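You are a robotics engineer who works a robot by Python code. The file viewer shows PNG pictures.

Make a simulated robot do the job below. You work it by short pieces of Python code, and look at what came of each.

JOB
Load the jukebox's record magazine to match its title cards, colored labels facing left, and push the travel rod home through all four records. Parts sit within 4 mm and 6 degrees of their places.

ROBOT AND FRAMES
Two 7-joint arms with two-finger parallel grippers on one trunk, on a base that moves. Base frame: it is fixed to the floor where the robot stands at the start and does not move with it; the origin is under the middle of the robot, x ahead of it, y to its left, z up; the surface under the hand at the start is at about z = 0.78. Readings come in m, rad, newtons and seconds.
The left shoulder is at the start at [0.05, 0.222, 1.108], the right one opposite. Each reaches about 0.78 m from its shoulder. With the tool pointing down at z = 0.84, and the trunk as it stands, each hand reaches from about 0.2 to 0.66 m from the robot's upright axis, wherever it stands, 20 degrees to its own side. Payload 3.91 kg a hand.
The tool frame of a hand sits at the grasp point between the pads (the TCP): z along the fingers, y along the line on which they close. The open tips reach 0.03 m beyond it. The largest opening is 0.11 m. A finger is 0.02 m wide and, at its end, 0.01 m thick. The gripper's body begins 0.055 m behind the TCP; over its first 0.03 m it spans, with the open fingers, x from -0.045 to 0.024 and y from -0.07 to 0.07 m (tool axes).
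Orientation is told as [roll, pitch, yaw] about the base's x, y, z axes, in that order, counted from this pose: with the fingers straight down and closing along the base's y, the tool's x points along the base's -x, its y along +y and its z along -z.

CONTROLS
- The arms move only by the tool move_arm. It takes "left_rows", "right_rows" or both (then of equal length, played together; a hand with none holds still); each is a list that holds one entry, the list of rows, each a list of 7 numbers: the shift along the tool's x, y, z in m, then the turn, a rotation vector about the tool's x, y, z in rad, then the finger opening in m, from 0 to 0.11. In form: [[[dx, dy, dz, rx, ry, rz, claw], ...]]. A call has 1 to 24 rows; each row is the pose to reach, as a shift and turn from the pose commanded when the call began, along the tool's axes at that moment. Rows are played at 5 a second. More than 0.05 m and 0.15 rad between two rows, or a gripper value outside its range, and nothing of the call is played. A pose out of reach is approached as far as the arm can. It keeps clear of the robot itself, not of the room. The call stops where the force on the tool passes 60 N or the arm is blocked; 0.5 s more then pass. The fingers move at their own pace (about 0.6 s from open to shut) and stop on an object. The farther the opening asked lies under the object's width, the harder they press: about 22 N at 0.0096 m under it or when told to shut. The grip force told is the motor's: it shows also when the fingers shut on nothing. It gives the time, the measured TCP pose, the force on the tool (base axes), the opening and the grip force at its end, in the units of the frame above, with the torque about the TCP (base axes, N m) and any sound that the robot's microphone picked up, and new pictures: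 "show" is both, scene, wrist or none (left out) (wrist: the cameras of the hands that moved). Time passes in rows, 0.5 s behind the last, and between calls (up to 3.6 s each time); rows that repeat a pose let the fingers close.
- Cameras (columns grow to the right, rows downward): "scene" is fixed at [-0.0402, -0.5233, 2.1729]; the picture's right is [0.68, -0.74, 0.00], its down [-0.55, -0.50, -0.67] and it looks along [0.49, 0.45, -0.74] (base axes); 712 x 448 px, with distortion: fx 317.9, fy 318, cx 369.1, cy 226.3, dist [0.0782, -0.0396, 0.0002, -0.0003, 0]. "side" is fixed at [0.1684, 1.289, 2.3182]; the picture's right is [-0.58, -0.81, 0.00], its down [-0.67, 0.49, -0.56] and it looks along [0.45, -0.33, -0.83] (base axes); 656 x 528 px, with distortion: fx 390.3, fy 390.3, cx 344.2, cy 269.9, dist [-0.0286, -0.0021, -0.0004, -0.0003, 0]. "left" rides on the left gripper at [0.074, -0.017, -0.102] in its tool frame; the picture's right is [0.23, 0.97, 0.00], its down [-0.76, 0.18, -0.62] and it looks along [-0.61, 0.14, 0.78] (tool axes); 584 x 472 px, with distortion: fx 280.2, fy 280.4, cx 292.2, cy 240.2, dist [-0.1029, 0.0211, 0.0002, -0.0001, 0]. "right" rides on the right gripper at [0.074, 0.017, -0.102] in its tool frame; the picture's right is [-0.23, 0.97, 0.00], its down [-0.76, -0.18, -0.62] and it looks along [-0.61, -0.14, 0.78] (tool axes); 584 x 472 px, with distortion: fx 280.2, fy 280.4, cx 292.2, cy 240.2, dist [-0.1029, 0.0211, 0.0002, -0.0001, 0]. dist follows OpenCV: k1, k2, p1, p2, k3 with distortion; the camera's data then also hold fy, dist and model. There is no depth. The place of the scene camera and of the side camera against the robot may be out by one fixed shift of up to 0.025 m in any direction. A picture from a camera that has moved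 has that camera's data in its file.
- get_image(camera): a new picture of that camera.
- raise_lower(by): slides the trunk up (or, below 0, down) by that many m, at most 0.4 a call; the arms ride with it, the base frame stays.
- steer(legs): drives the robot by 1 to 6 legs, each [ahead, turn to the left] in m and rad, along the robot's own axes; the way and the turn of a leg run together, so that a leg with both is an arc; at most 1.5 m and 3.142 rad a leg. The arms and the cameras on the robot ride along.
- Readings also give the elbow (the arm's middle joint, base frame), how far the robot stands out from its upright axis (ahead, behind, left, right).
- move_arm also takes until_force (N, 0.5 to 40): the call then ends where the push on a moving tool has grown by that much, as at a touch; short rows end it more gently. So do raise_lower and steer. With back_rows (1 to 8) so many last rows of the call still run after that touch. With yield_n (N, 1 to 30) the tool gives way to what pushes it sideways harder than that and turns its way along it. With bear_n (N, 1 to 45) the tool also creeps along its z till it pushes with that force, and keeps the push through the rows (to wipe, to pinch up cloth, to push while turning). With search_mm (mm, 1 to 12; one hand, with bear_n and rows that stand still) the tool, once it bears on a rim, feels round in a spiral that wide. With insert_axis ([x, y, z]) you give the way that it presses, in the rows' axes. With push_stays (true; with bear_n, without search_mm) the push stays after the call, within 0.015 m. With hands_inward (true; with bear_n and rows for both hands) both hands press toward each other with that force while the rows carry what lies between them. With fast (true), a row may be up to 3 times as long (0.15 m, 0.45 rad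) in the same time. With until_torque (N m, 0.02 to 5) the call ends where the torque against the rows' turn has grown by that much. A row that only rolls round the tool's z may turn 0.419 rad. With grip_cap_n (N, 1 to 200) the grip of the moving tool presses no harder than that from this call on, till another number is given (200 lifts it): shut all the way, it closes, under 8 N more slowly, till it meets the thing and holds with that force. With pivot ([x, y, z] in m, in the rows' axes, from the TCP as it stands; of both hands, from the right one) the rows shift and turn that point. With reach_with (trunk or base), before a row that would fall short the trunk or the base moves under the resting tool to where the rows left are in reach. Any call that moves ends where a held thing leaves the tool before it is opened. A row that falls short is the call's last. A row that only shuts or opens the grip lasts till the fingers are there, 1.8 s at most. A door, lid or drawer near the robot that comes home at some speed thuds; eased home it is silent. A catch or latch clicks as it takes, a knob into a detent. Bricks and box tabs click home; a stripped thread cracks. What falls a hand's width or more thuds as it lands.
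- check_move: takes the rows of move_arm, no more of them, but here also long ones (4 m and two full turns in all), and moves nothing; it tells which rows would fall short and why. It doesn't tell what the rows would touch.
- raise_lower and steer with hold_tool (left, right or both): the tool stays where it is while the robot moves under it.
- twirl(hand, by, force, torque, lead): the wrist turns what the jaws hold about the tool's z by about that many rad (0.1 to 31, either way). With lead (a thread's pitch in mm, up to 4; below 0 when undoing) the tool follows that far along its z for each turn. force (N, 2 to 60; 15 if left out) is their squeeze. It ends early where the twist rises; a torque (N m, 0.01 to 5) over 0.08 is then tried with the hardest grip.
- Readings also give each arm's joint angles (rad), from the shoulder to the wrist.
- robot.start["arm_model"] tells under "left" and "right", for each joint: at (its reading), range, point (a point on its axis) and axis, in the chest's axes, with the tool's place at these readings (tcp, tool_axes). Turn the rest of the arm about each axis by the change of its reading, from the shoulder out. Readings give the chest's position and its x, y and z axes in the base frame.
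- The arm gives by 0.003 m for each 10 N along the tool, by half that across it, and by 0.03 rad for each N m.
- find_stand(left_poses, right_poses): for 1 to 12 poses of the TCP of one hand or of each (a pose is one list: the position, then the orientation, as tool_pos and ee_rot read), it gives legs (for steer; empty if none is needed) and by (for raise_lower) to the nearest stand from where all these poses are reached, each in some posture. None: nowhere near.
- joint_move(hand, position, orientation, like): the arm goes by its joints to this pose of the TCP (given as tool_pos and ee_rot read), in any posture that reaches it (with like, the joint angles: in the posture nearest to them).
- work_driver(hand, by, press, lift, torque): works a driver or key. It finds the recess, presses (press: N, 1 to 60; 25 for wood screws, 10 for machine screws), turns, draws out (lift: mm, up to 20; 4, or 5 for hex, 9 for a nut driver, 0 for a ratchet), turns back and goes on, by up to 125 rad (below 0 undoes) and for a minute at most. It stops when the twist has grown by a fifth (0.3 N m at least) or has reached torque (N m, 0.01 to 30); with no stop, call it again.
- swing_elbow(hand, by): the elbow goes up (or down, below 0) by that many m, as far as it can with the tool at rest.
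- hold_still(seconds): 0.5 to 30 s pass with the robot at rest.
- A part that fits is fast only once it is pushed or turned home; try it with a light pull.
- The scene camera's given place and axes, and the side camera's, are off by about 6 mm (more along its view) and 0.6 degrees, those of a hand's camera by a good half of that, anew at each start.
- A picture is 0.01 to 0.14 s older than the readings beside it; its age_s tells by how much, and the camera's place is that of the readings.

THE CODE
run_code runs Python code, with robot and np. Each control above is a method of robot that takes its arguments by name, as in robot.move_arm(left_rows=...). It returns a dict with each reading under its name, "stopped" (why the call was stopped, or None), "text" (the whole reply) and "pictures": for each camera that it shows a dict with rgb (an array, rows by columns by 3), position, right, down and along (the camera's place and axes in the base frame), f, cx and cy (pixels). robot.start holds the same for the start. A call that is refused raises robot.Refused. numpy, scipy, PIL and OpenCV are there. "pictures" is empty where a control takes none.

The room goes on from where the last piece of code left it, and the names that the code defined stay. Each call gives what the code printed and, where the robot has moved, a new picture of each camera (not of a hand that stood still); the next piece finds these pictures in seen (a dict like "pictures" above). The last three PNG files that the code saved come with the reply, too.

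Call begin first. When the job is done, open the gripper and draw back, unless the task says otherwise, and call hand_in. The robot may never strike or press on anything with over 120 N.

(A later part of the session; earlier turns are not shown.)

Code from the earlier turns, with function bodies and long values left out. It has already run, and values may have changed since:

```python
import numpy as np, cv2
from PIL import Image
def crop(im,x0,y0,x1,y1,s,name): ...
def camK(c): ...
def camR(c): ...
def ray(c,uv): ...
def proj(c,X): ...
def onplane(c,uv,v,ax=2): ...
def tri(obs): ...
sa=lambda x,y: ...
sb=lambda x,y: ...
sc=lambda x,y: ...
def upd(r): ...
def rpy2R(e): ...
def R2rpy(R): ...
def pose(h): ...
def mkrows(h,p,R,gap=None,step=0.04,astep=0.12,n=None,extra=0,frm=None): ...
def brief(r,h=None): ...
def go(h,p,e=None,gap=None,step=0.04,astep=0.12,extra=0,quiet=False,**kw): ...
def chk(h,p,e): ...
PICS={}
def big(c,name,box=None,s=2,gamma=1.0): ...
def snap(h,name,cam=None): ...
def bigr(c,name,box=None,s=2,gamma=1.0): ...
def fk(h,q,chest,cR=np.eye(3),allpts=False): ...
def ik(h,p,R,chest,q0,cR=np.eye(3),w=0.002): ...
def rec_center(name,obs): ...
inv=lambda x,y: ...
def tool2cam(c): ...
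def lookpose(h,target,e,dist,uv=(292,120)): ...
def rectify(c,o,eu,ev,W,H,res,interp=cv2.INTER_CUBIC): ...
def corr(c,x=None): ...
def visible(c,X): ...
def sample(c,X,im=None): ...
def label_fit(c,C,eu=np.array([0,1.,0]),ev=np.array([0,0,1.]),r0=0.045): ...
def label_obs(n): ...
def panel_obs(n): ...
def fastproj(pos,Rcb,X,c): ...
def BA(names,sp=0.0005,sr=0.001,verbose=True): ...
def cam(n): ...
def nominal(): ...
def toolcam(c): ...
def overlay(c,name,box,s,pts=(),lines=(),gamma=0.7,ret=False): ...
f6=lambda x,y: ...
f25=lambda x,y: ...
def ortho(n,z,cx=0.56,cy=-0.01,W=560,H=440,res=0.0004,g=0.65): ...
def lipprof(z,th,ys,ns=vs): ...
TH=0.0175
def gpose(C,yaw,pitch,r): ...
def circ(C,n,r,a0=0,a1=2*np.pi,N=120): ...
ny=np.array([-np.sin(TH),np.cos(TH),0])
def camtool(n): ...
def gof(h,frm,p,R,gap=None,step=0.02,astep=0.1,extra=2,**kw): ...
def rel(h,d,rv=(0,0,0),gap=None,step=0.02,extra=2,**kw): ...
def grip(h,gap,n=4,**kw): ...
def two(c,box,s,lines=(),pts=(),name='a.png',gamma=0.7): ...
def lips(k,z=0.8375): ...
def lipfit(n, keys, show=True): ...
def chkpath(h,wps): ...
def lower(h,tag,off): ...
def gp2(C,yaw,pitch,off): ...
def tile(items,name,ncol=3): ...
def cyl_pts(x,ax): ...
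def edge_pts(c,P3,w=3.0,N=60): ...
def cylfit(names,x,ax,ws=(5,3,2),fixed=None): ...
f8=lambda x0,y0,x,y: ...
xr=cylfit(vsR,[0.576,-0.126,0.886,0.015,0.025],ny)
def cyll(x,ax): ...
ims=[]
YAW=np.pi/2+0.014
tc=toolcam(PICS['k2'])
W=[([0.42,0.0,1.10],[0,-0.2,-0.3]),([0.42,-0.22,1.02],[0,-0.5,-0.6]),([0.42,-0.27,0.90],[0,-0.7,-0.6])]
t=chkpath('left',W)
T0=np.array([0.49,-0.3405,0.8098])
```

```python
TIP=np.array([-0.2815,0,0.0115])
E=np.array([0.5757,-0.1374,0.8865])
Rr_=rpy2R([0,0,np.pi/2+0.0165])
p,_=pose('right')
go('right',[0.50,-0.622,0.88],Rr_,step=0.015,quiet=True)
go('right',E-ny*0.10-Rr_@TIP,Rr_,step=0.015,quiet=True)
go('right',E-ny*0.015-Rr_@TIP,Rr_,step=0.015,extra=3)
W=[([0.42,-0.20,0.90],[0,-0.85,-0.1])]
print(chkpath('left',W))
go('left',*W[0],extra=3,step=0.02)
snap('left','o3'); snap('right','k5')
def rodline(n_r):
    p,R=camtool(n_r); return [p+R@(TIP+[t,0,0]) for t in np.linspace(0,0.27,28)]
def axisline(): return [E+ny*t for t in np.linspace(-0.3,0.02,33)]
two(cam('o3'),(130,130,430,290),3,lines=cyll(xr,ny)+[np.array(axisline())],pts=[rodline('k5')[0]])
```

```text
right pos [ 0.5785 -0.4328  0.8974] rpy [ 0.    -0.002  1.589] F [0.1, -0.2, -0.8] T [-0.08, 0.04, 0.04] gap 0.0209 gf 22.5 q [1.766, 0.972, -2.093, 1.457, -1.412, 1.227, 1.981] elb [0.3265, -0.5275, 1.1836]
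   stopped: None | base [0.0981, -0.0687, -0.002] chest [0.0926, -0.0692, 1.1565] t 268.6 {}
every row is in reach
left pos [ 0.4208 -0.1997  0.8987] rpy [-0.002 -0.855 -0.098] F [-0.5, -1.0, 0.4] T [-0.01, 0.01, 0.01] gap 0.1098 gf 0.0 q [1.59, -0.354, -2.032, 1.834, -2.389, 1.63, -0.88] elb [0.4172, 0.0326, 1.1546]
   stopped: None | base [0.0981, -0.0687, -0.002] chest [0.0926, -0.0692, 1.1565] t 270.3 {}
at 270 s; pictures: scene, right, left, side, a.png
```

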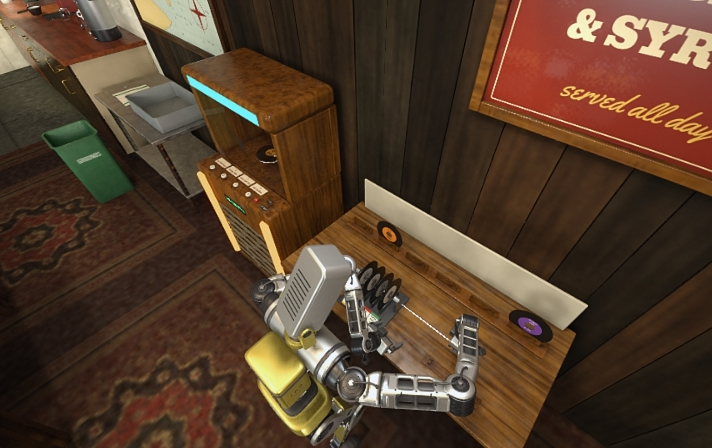

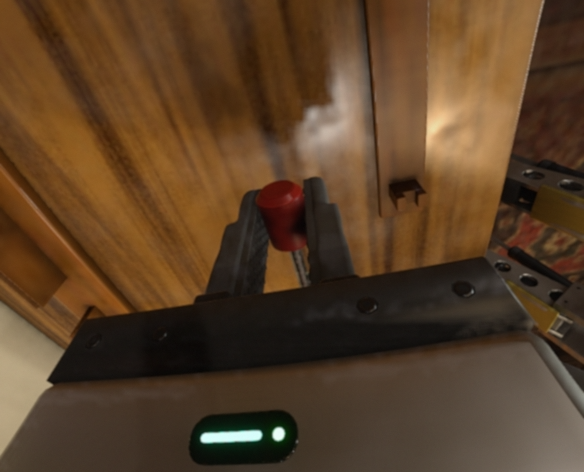

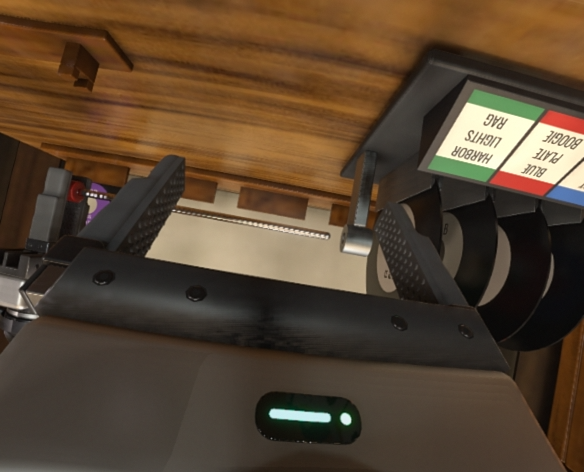

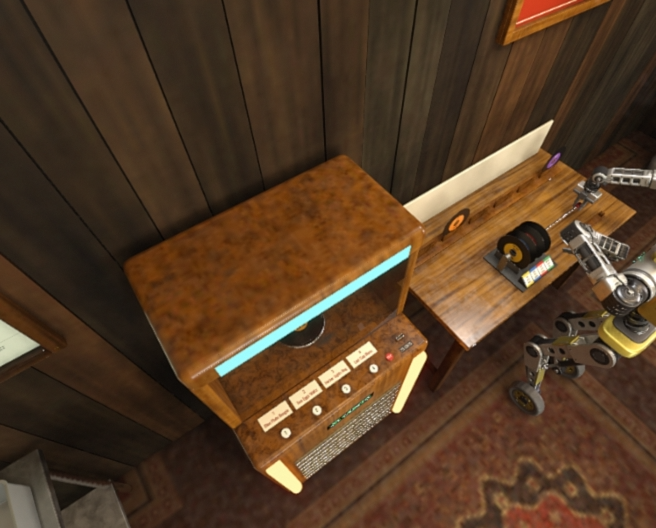

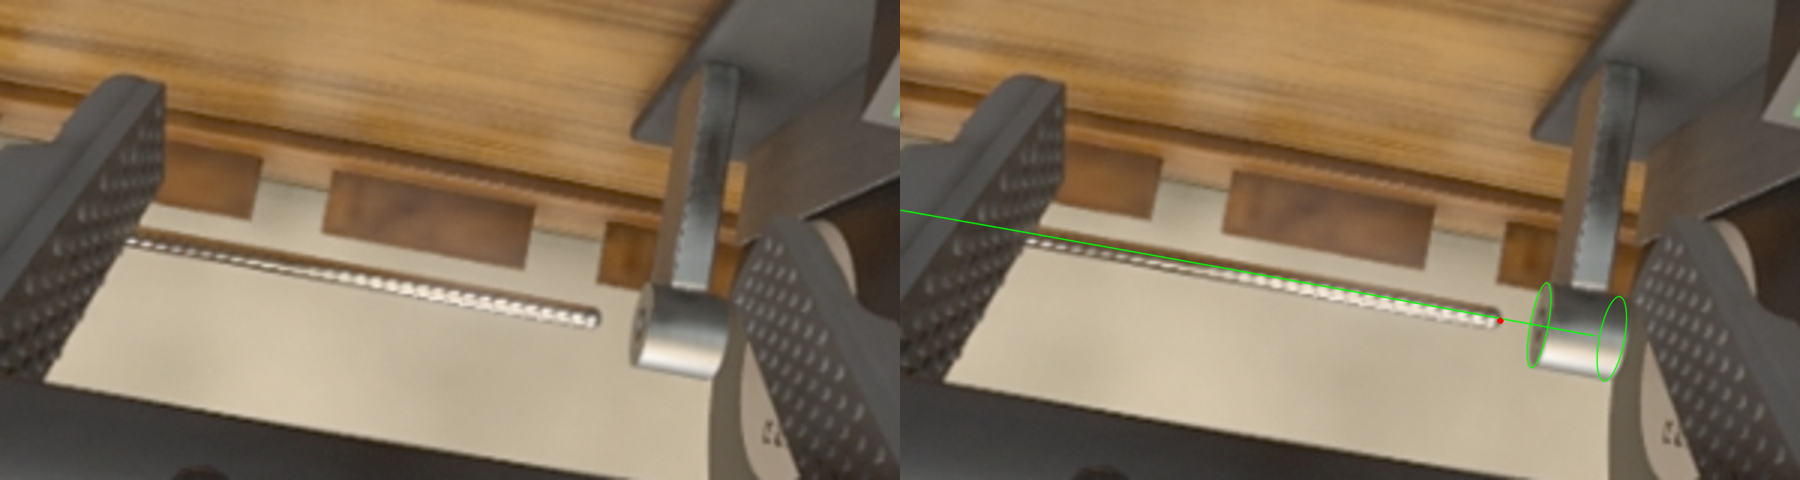

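```python
W=[([0.43,-0.20,1.0],[0,-0.5,-0.1]),([0.60,-0.20,0.98],[0,-0.05,0.0])]
t=chkpath('left',W); print(t)
if t.startswith('every'):
    for i,(p,e) in enumerate(W):
        r=go('left',p,e,quiet=i<1,step=0.025,extra=3 if i==1 else 0)
        if r['stopped']: break
snap('left','o4')
def axview(n,y0=-0.09,W=1400,H=240,res=0.00017):
    c=cam(n); d=c['position']-E; d=d-ny*(d@ny); d/=np.linalg.norm(d); ev=np.cross(d,ny)
    a=rectify(c,E+ny*y0,ny,ev,W,H,res); a=(255*(a/255.)**0.75).astype(np.uint8)
    for u in range(0,W,30):
        for k in (-0.015,-0.0035,0,0.0035,0.015): cv2.circle(a,(u,int(round((H-1)/2+k/res))),1,(0,255,0),-1)
    print(n,'picture down =',ev); return a
Image.fromarray(np.vstack([axview('o3',-0.07),axview('o4',-0.07)])).save('a.png')
```

```text
every row is in reach
left pos [ 0.5991 -0.1996  0.9802] rpy [ 0.005 -0.051  0.004] F [-0.2, 1.0, -0.6] T [0.0, -0.01, 0.0] gap 0.1098 gf 0.1 q [1.595, -0.361, -1.557, 0.628, -1.607, 1.567, -2.149] elb [0.4142, 0.0304, 1.1656]
   stopped: None | base [0.0981, -0.0687, -0.002] chest [0.0927, -0.0693, 1.1565] t 273.8 {}
o3 picture down = [-0.0928 -0.0016 -0.9957]
o4 picture down = [-0.9563 -0.0167 -0.2921]
at 274 s; pictures: scene, left, side, a.png
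```

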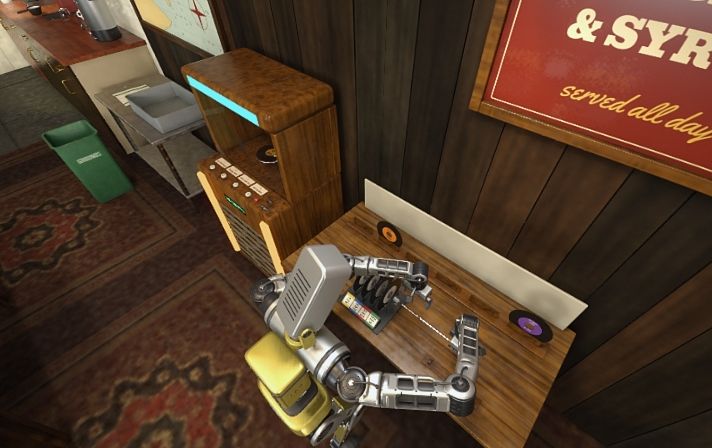

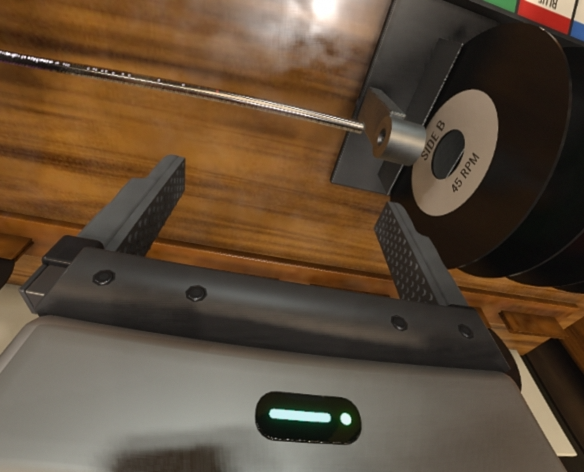

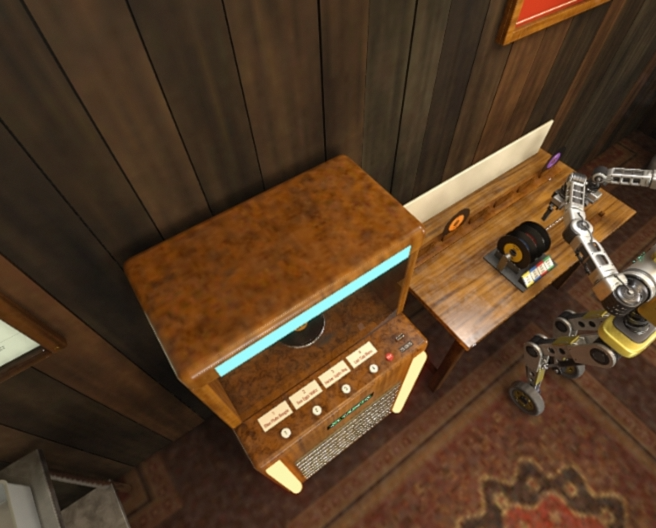

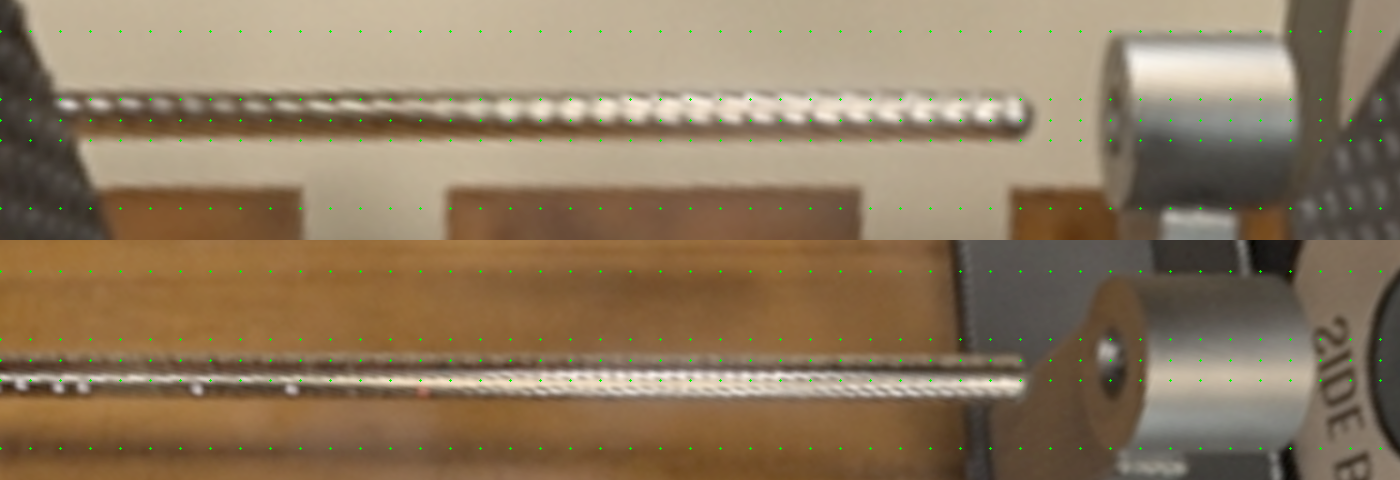

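```python
rel('right',np.array([0.002,0,-0.0013])+ny*0.010,rv=[0,0,-0.003],step=0.004,extra=3,until_force=4)
snap('left','o5')
go('left',[0.43,-0.20,1.0],[0,-0.5,-0.1],quiet=True,step=0.025)
go('left',[0.43,-0.20,0.90],[0,-0.85,-0.1],extra=3,step=0.025)
snap('left','o6')
Image.fromarray(np.vstack([axview('o6',-0.07),axview('o5',-0.07)])).save('a.png')
```

```text
right pos [ 0.5809 -0.4219  0.8984] rpy [0.    0.002 1.58 ] F [0.4, -0.7, -0.7] T [-0.08, -0.02, -0.01] gap 0.0209 gf 21.4 q [1.761, 0.953, -2.091, 1.464, -1.415, 1.225, 2.016] elb [0.3261, -0.5239, 1.1831]
   stopped: None | base [0.0981, -0.0687, -0.002] chest [0.0926, -0.0692, 1.1565] t 275.2 {}
left pos [ 0.4281 -0.1998  0.9004] rpy [ 0.005 -0.85  -0.106] F [-0.4, -1.0, -0.5] T [0.03, 0.02, -0.02] gap 0.1098 gf 0.2 q [1.593, -0.347, -2.049, 1.815, -2.388, 1.597, -0.89] elb [0.4176, 0.0336, 1.1607]
   stopped: None | base [0.0981, -0.0687, -0.002] chest [0.0933, -0.0684, 1.1626] t 278.4 {}
o6 picture down = [-0.1006 -0.0018 -0.9949]
o5 picture down = [-0.9563 -0.0167 -0.292 ]
at 278 s; pictures: scene, right, left, side, a.png
```

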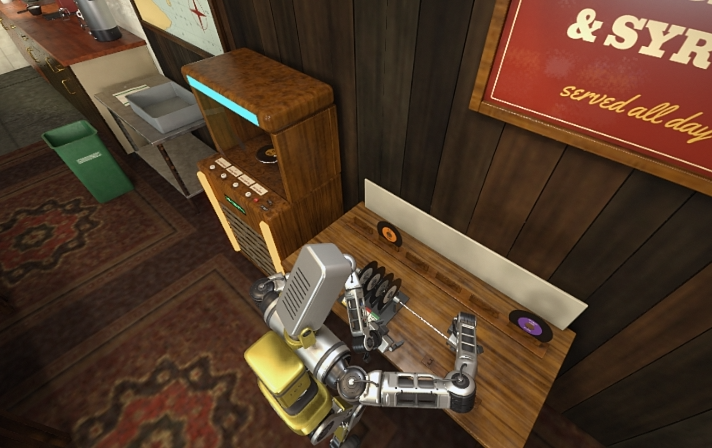

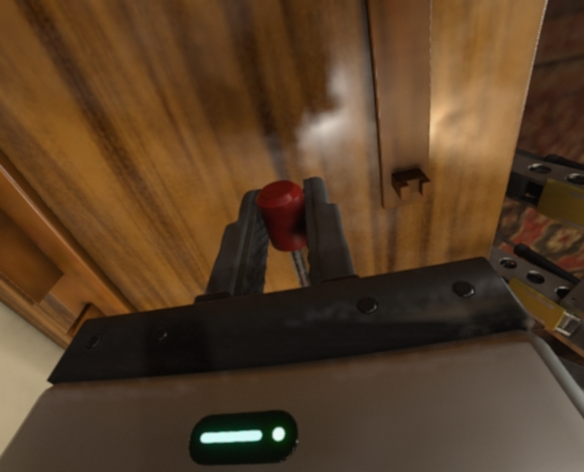

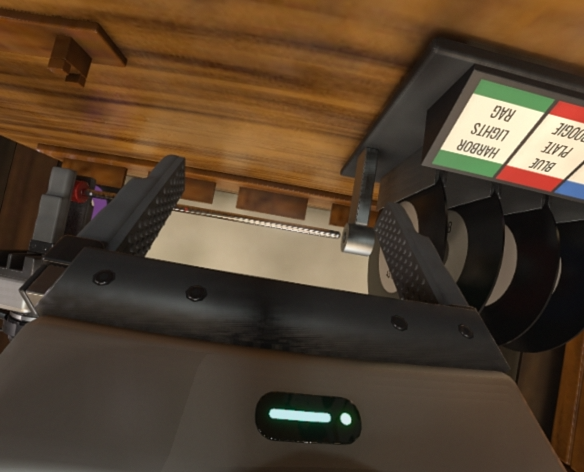

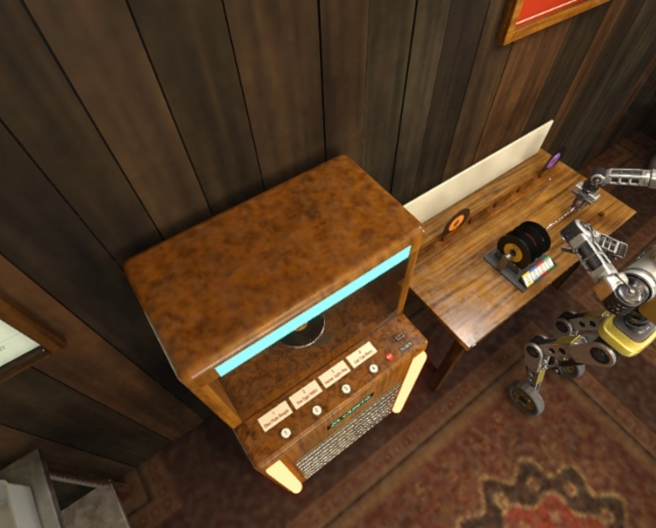

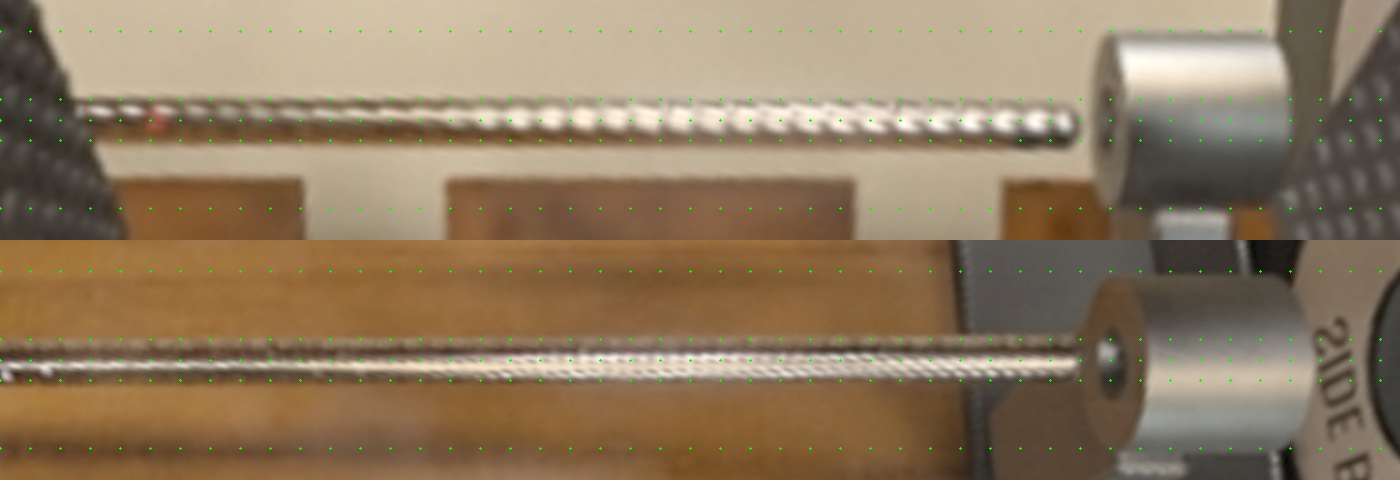

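```python
rel('right',np.array([-0.0012,0,0.0008]),extra=2)
snap('left','o7')
r=rel('right',ny*0.035,step=0.002,extra=2,until_force=5)
snap('left','o8')
Image.fromarray(np.vstack([axview('o7',-0.04),axview('o8',-0.04)])).save('a.png')
```

```text
right pos [ 0.5794 -0.4222  0.8993] rpy [0.    0.002 1.58 ] F [-1.2, 0.0, -1.4] T [-0.09, 0.0, 0.02] gap 0.0209 gf 21.9 q [1.752, 0.951, -2.094, 1.464, -1.419, 1.213, 2.018] elb [0.3281, -0.525, 1.1865]
   stopped: None | base [0.0981, -0.0687, -0.002] chest [0.0934, -0.0683, 1.1626] t 279.1 {}
right pos [ 0.5789 -0.388   0.8995] rpy [0.    0.002 1.58 ] F [-0.4, -0.5, -1.7] T [-0.08, -0.05, 0.01] gap 0.0209 gf 21.7 q [1.749, 0.902, -2.082, 1.517, -1.433, 1.211, 2.121] elb [0.3392, -0.514, 1.1877]
   stopped: None | base [0.0981, -0.0687, -0.002] chest [0.0933, -0.0683, 1.1626] t 283.3 {}
o7 picture down = [-0.1021 -0.0018 -0.9948]
o8 picture down = [-0.1021 -0.0018 -0.9948]
at 283 s; pictures: scene, right, side, a.png
```

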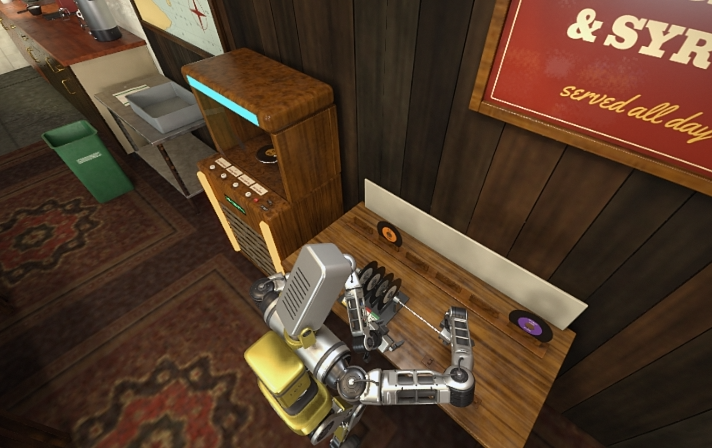

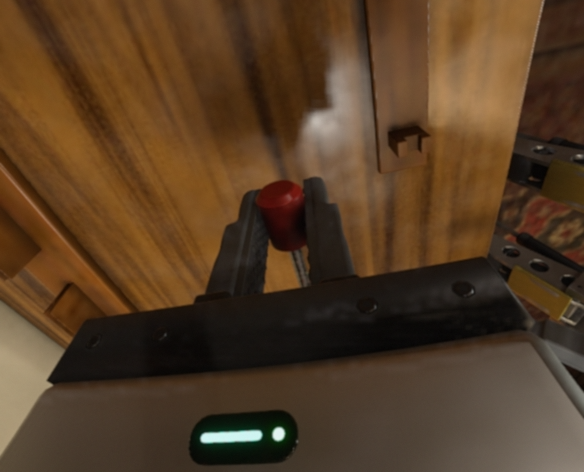

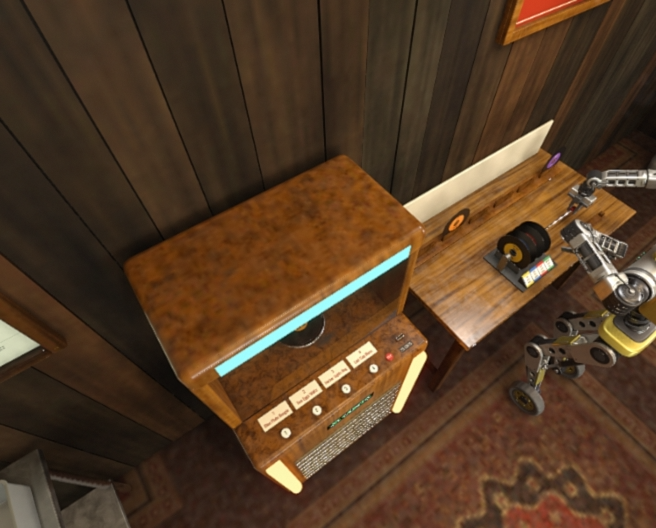

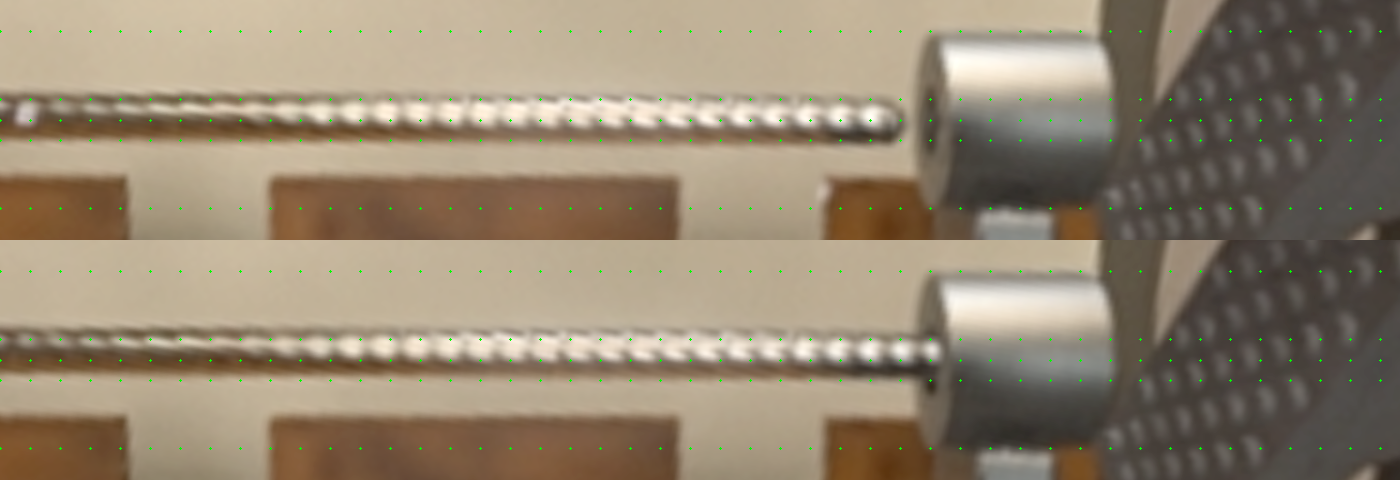

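```python
go('left',[0.41,-0.20,1.0],[0,-0.6,-0.1],quiet=True,step=0.025)
go('left',[0.43,0.04,0.97],[0,-0.7,-0.15],extra=3,step=0.025)
dirv=ny+np.array([0.002,0,-0.007])
r=rel('right',np.array([0,0,-0.0005])+dirv*0.06,step=0.005,extra=1,until_force=5)
if not r['stopped']: r=rel('right',dirv*0.06,step=0.005,extra=1,until_force=5)
if not r['stopped']: r=rel('right',dirv*0.06,step=0.005,extra=2,until_force=5)
snap('left','o9')
bigr(PICS['o9'],'a.png',(60,40,460,300),3,0.65)
Image.fromarray(np.vstack([axview('o9',0.13,W=1400,H=300,res=0.00022)])).save('b.png')
```

```text
left pos [ 0.4268 -0.0043  0.9752] rpy [-0.002 -0.683 -0.14 ] F [-0.6, 0.0, 0.1] T [0.01, 0.01, -0.02] gap 0.1098 gf 0.1 q [1.772, 0.464, -1.922, 2.512, -2.318, 1.531, -1.138] elb [0.4166, 0.2698, 1.2107]
   stopped: None | base [0.0981, -0.0687, -0.002] chest [0.0926, -0.0693, 1.1608] t 286.9 {}
right pos [ 0.5782 -0.3275  0.8991] rpy [0.   0.   1.58] F [0.7, -0.1, -1.8] T [0.02, 0.02, -0.05] gap 0.0209 gf 22.0 q [1.737, 0.796, -2.056, 1.569, -1.447, 1.206, 2.285] elb [0.3615, -0.4937, 1.188]
   stopped: None | base [0.0981, -0.0687, -0.002] chest [0.0925, -0.0691, 1.1608] t 289.9 {}
right pos [ 0.5765 -0.2688  0.8975] rpy [0.    0.    1.582] F [0.9, -0.2, -1.2] T [-0.05, -0.03, -0.13] gap 0.0209 gf 21.9 q [1.717, 0.665, -2.026, 1.58, -1.45, 1.208, 2.426] elb [0.3886, -0.4602, 1.1896]
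   stopped: None | base [0.0981, -0.0687, -0.002] chest [0.0925, -0.0691, 1.1608] t 292.8 {}
right pos [ 0.5749 -0.2078  0.8971] rpy [ 0.    -0.001  1.583] F [2.0, -0.6, -0.4] T [-0.01, 0.01, -0.09] gap 0.0209 gf 22.0 q [1.707, 0.51, -2.016, 1.545, -1.433, 1.197, 2.539] elb [0.41, -0.4223, 1.1892]
   stopped: None | base [0.0981, -0.0687, -0.002] chest [0.0934, -0.0696, 1.1621] t 295.7 {}
o9 picture down = [-0.416  -0.0073 -0.9093]
at 296 s; pictures: scene, right, left, side, a.png, b.png
```

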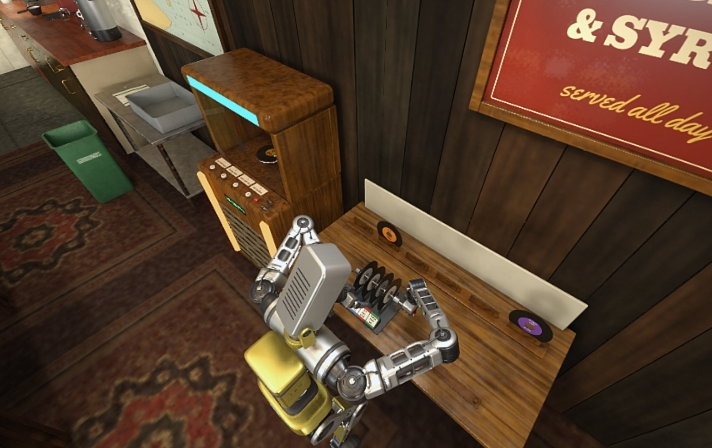

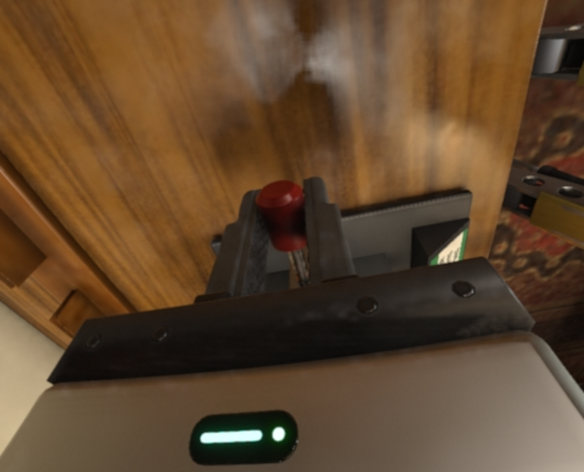

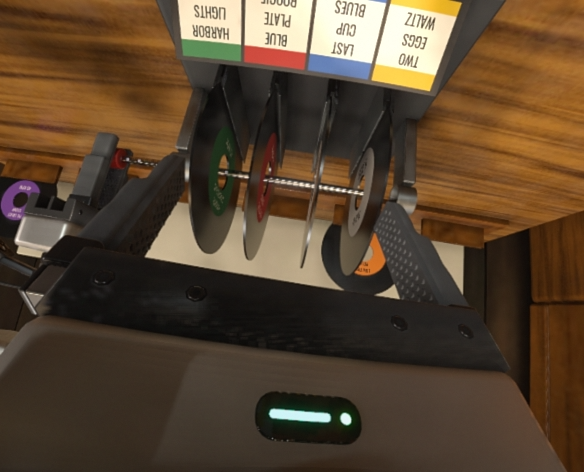

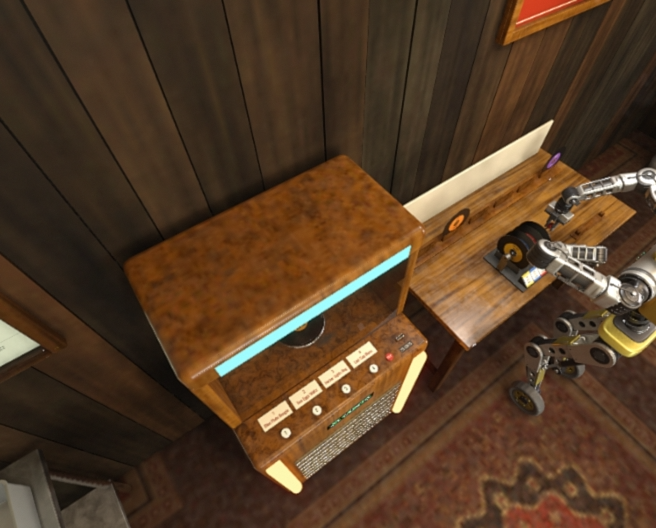

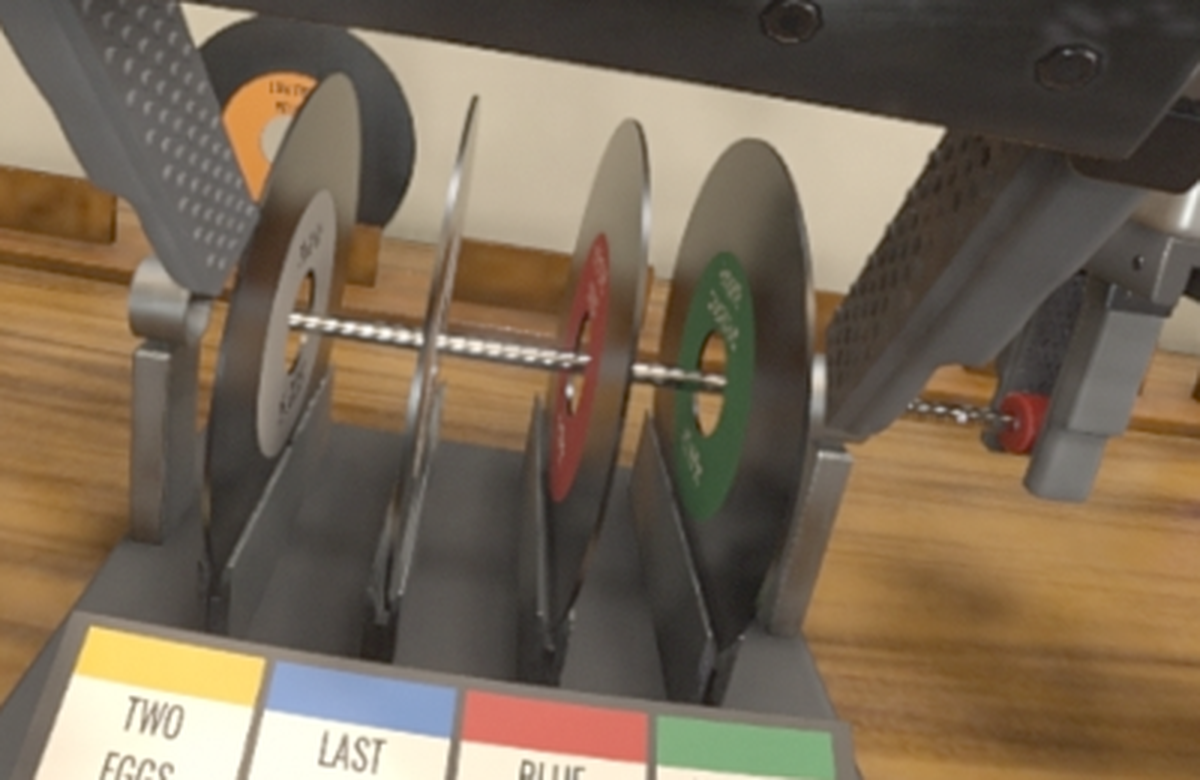

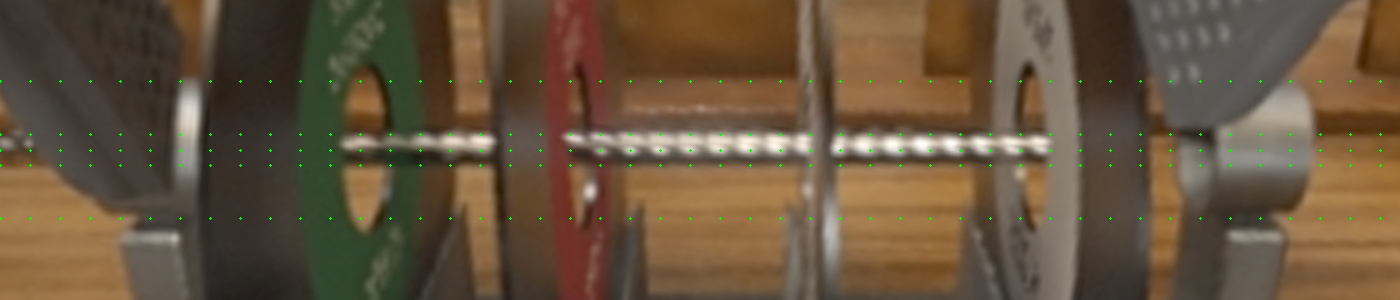

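```python
rel('right',[0.001,0,0],extra=2)
r=rel('right',(ny+[0.005,0,-0.003])*0.045,step=0.0025,extra=2,until_force=6)
print(r['text'][-300:])
snap('left','o10')
bigr(PICS['o10'],'a.png',(60,40,460,300),3,0.65)
```

```text
right pos [ 0.575  -0.2078  0.897 ] rpy [ 0.    -0.001  1.585] F [1.0, 0.9, -1.2] T [-0.02, -0.01, -0.07] gap 0.0209 gf 22.2 q [1.707, 0.51, -2.016, 1.543, -1.433, 1.197, 2.538] elb [0.41, -0.4223, 1.1892]
   stopped: None | base [0.0981, -0.0687, -0.002] chest [0.0933, -0.0695, 1.1621] t 296.4 {}
right pos [ 0.575  -0.1639  0.8986] rpy [-0.003 -0.002  1.587] F [2.3, -0.5, -0.1] T [-0.01, -0.05, 0.02] gap 0.0209 gf 22.1 q [1.688, 0.389, -1.99, 1.489, -1.424, 1.206, 2.604] elb [0.422, -0.3881, 1.1863]
   stopped: None | base [0.0981, -0.0687, -0.002] chest [0.0934, -0.0695, 1.1621] t 300.6 {}
t the tool's z of: [0.349, -5.585]
trunk travel left (down, up): [-0.403, 0.079]
robot x, y, heading: [0.0981, -0.0687, -0.002]
stands out: [0.54, 0.293, 0.406, 0.39]
chest position: [0.0934, -0.0695, 1.1621]
chest axes: [[1.0, -0.001, -0.0001], [0.001, 1.0, 0.0], [0.0001, 0.0, 1.0]]
stops so far: 1
at 301 s; pictures: scene, right, side, a.png
```

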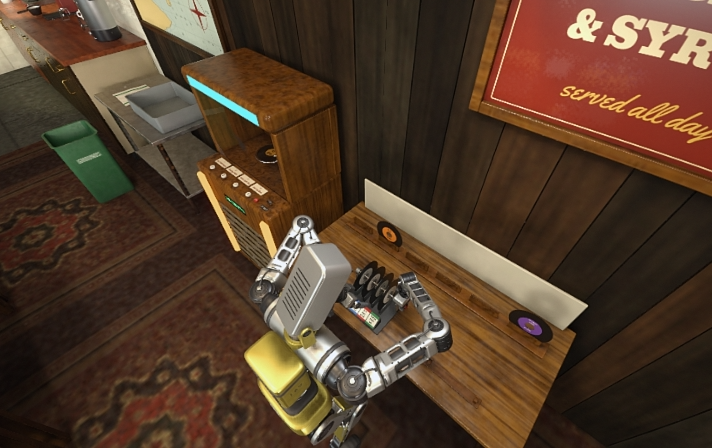

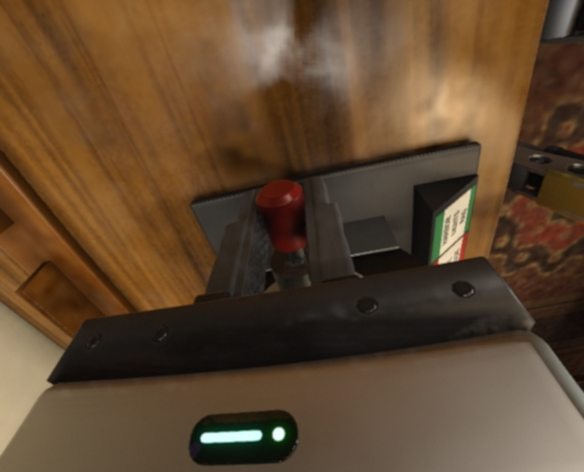

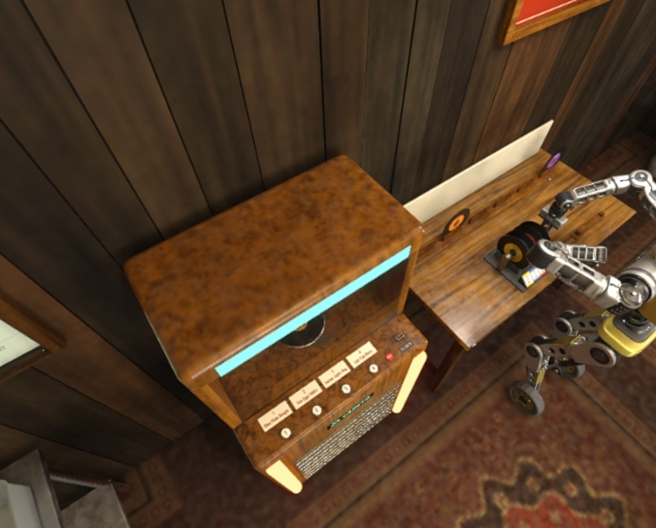

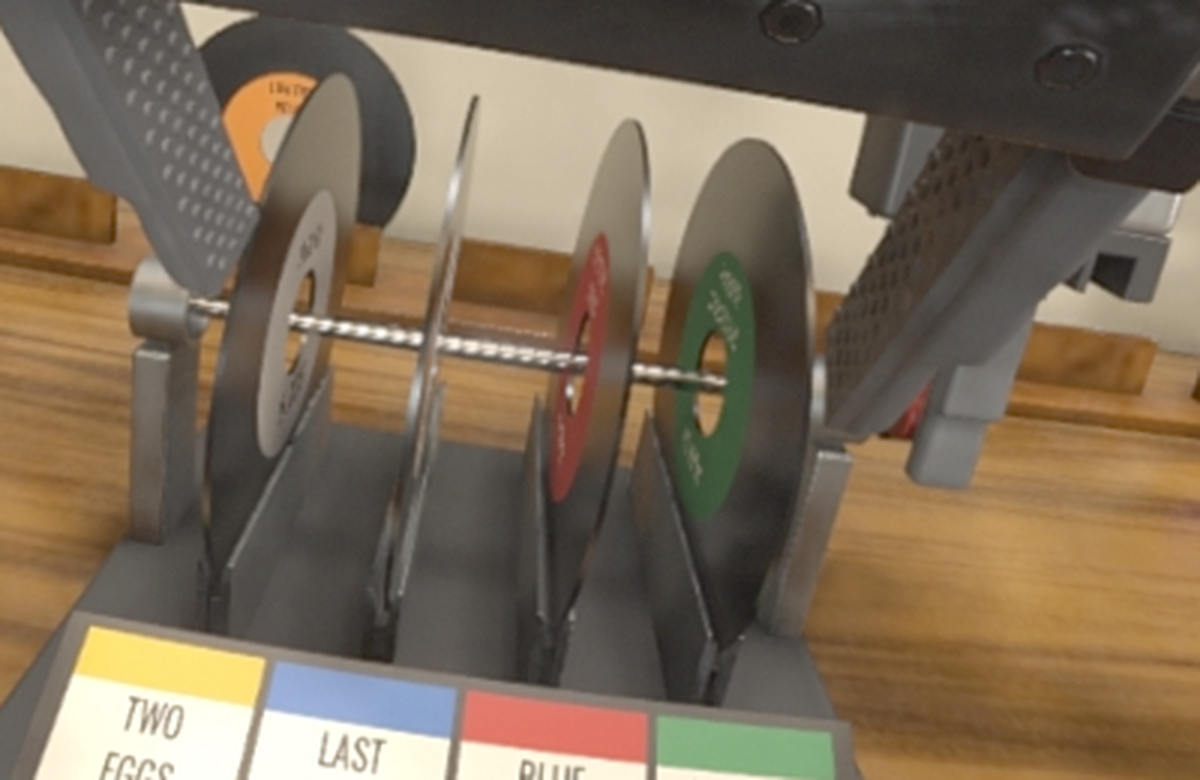

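```python
rel('right',[0.0008,0,0],extra=1)
r=rel('right',ny*0.017,step=0.001,extra=2,until_force=8)
print(r['text'])
snap('left','o11'); snap('right','k6'); print(camtool('k6')[0])
bigr(PICS['o11'],'a.png',(60,40,460,300),3,0.65)
big(PICS['k6'],'b.png',(200,130,380,300),5,0.6)
```

```text
right pos [ 0.5751 -0.1639  0.8986] rpy [-0.001 -0.002  1.587] F [1.0, -0.2, 0.3] T [-0.02, -0.02, -0.02] gap 0.0209 gf 21.5 q [1.686, 0.389, -1.99, 1.487, -1.422, 1.208, 2.602] elb [0.4246, -0.3872, 1.1859]
   stopped: None | base [0.0981, -0.0687, -0.002] chest [0.0933, -0.0695, 1.1621] t 301.1 {}
right pos [ 0.5763 -0.1501  0.8965] rpy [0.001 0.    1.588] F [-0.2, -1.3, -0.4] T [-0.05, 0.02, 0.02] gap 0.0209 gf 22.3 q [1.681, 0.351, -1.983, 1.464, -1.421, 1.213, 2.618] elb [0.4287, -0.3789, 1.1842]
   stopped: stopped in row 18 (right hand): the force on the tool changed by as much as was asked; the commanded pose now lies on the row's line, as far along as the tool got | base [0.0982, -0.0686, -0.0] chest [0.0932, -0.0695, 1.1621] t 305.3 {}
clock: 305.3
left_tool_pos: [0.4267, -0.0044, 0.9752]
left_ee_rot: [0.0, -0.683, -0.138]
left_ft_force: [-0.2, 0.6, -0.2]
left_wrist_torque: [-0.03, 0.03, 0.01]
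left_finger_gap: 0.1098
left_grip_force: 0.2
left_joint angles: [1.77, 0.461, -1.923, 2.51, -2.32, 1.532, -1.134]
left_elbow: [0.4152, 0.2669, 1.2109]
right_tool_pos: [0.5763, -0.1501, 0.8965]
right_ee_rot: [0.001, 0.0, 1.588]
right_ft_force: [-0.2, -1.3, -0.4]
right_wrist_torque: [-0.05, 0.02, 0.02]
right_finger_gap: 0.0209
right_grip_force: 22.3
right_joint angles: [1.681, 0.351, -1.983, 1.464, -1.421, 1.213, 2.618]
right_elbow: [0.4287, -0.3789, 1.1842]
right joints allow a turn about the tool's z of: [0.349, -5.585]
trunk travel left (down, up): [-0.404, 0.079]
robot x, y, heading: [0.0982, -0.0686, -0.0]
stands out: [0.54, 0.293, 0.406, 0.379]
chest position: [0.0932, -0.0695, 1.1621]
chest axes: [[1.0, -0.0009, 0.0], [0.0009, 1.0, 0.0001], [0.0, -0.0001, 1.0]]
stops so far: 1
stopped in row 18 (right hand): the force on the tool changed by as much as was asked; the commanded pose now lies on the row's line, as far along as the tool got
[ 0.5754 -0.1507  0.896 ]
at 305 s; pictures: scene, right, side, a.png, b.png
```

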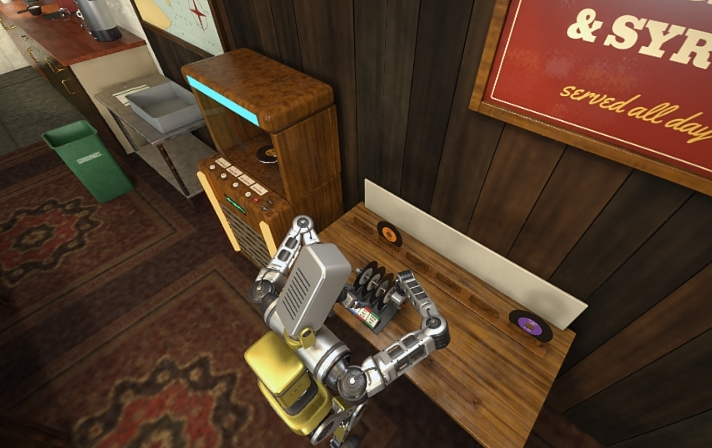

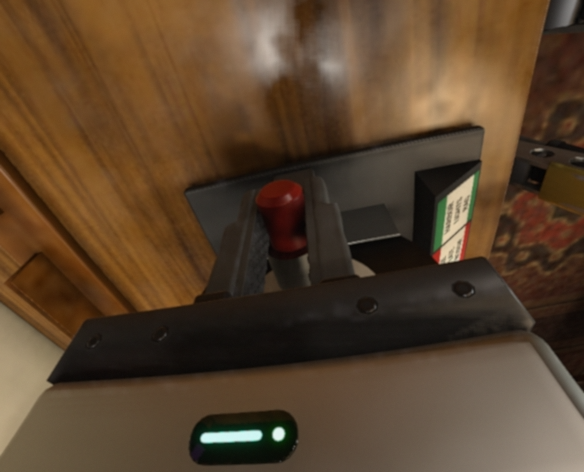

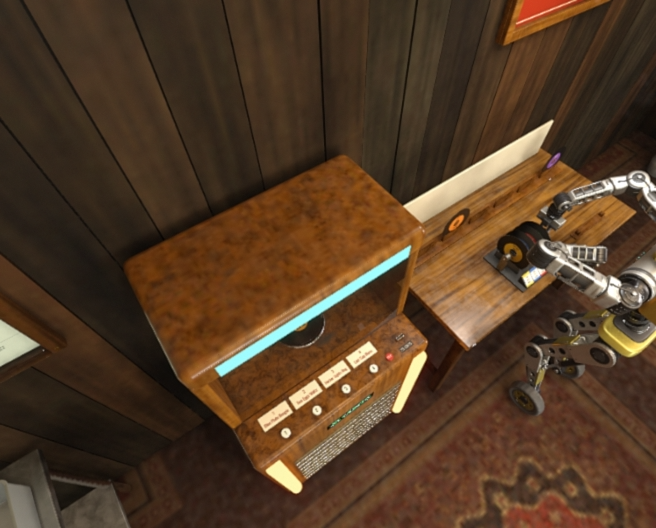

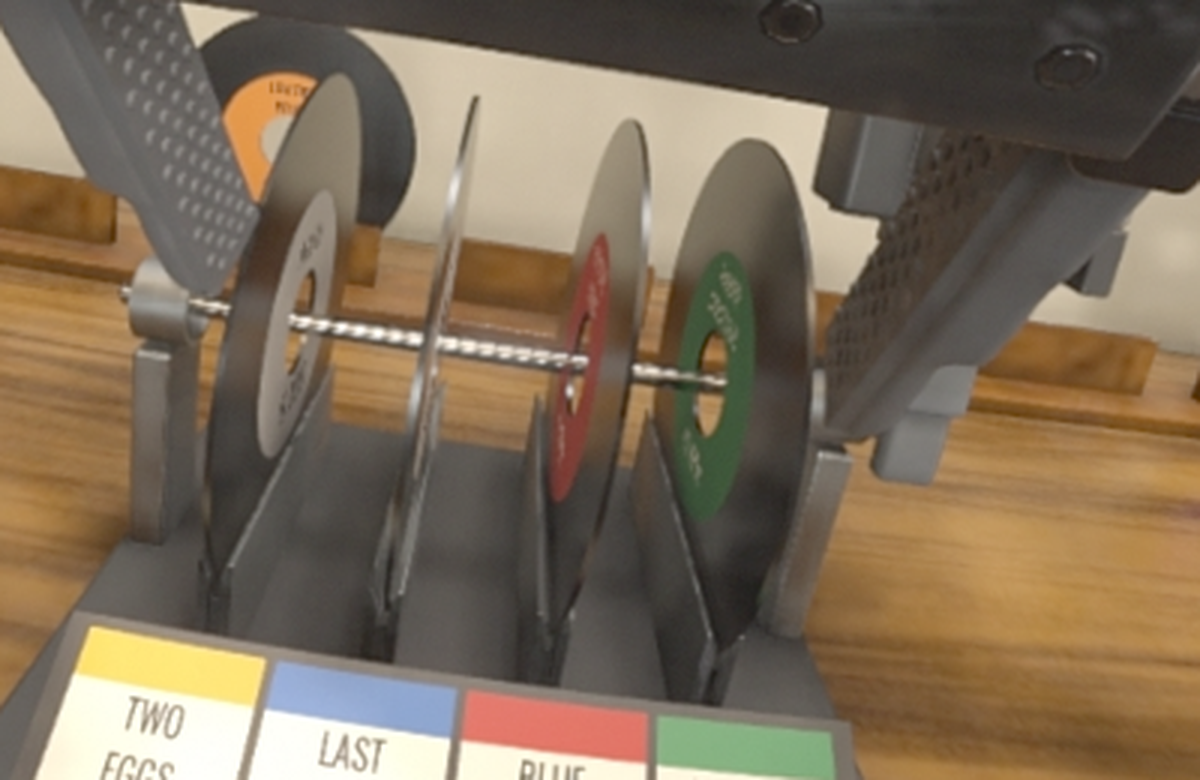

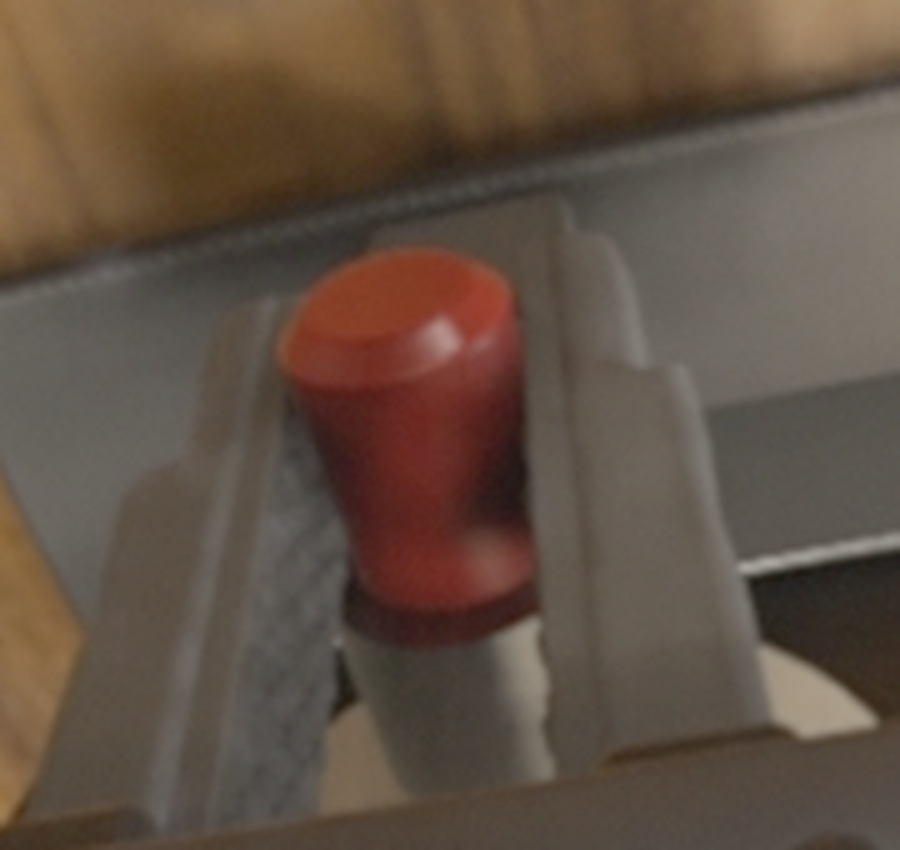

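```python
grip('right',0.028,n=3); grip('right',0.06,n=3)
rel('right',[0,-0.04,0.0],step=0.015,extra=0)
rel('right',[0,-0.02,0.07],step=0.02,extra=1)
go('right',[0.585,-0.20,0.98],[0,0,-3.14+TH],gap=0.11,extra=3)
snap('right','z1')
tile([('z1',E+ny*-0.005,45,8,[]),('z1',E+ny*-0.005,45,8,cyll(xr,ny))],'a.png',ncol=2)
Image.fromarray(axview('z1',-0.0,W=900,H=400,res=0.0001)).save('b.png')
```

```text
right pos [ 0.5763 -0.1489  0.8968] rpy [ 0.001 -0.001  1.588] F [-0.2, -0.3, 0.9] T [0.0, -0.01, -0.02] gap 0.0277 gf 0.1 q [1.679, 0.349, -1.983, 1.459, -1.421, 1.213, 2.616] elb [0.4288, -0.3759, 1.1851]
   stopped: None | base [0.0981, -0.0687, -0.002] chest [0.0932, -0.0695, 1.1621] t 306.2 {}
right pos [ 0.5763 -0.149   0.8968] rpy [ 0.001 -0.001  1.588] F [0.8, 0.6, -0.6] T [0.03, 0.02, -0.01] gap 0.0602 gf 0.1 q [1.679, 0.349, -1.983, 1.459, -1.421, 1.213, 2.616] elb [0.4288, -0.3759, 1.1851]
   stopped: None | base [0.0981, -0.0687, -0.002] chest [0.0932, -0.0695, 1.1621] t 307.2 {}
right pos [ 0.5771 -0.1897  0.8964] rpy [ 0.001 -0.001  1.59 ] F [-0.2, 0.4, 0.4] T [0.01, 0.02, 0.03] gap 0.0602 gf 0.0 q [1.691, 0.461, -1.997, 1.522, -1.436, 1.206, 2.566] elb [0.4154, -0.4101, 1.1871]
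   stopped: None | base [0.0981, -0.0687, -0.002] chest [0.0932, -0.0698, 1.1621] t 308.2 {}
right pos [ 0.5764 -0.2083  0.967 ] rpy [ 0.001 -0.001  1.588] F [0.0, -0.9, 0.6] T [0.03, 0.02, -0.01] gap 0.0602 gf 0.0 q [1.817, 0.545, -1.939, 1.578, -1.358, 1.337, 2.522] elb [0.3997, -0.4312, 1.2183]
   stopped: None | base [0.0981, -0.0687, -0.002] chest [0.0932, -0.0695, 1.1621] t 309.5 {}
right pos [ 0.5856 -0.2009  0.9795] rpy [ 0.004 -0.001 -3.123] F [-0.1, 0.8, -0.4] T [-0.02, 0.0, 0.0] gap 0.1101 gf 0.0 q [1.768, 0.522, -1.831, 1.52, -1.389, 1.424, 0.942] elb [0.408, -0.4206, 1.2058]
   stopped: None | base [0.0981, -0.0687, -0.002] chest [0.0932, -0.0695, 1.1619] t 313.0 {}
z1 picture down = [-0.922  -0.0161  0.3869]
at 313 s; pictures: scene, right, side, a.png, b.png
```

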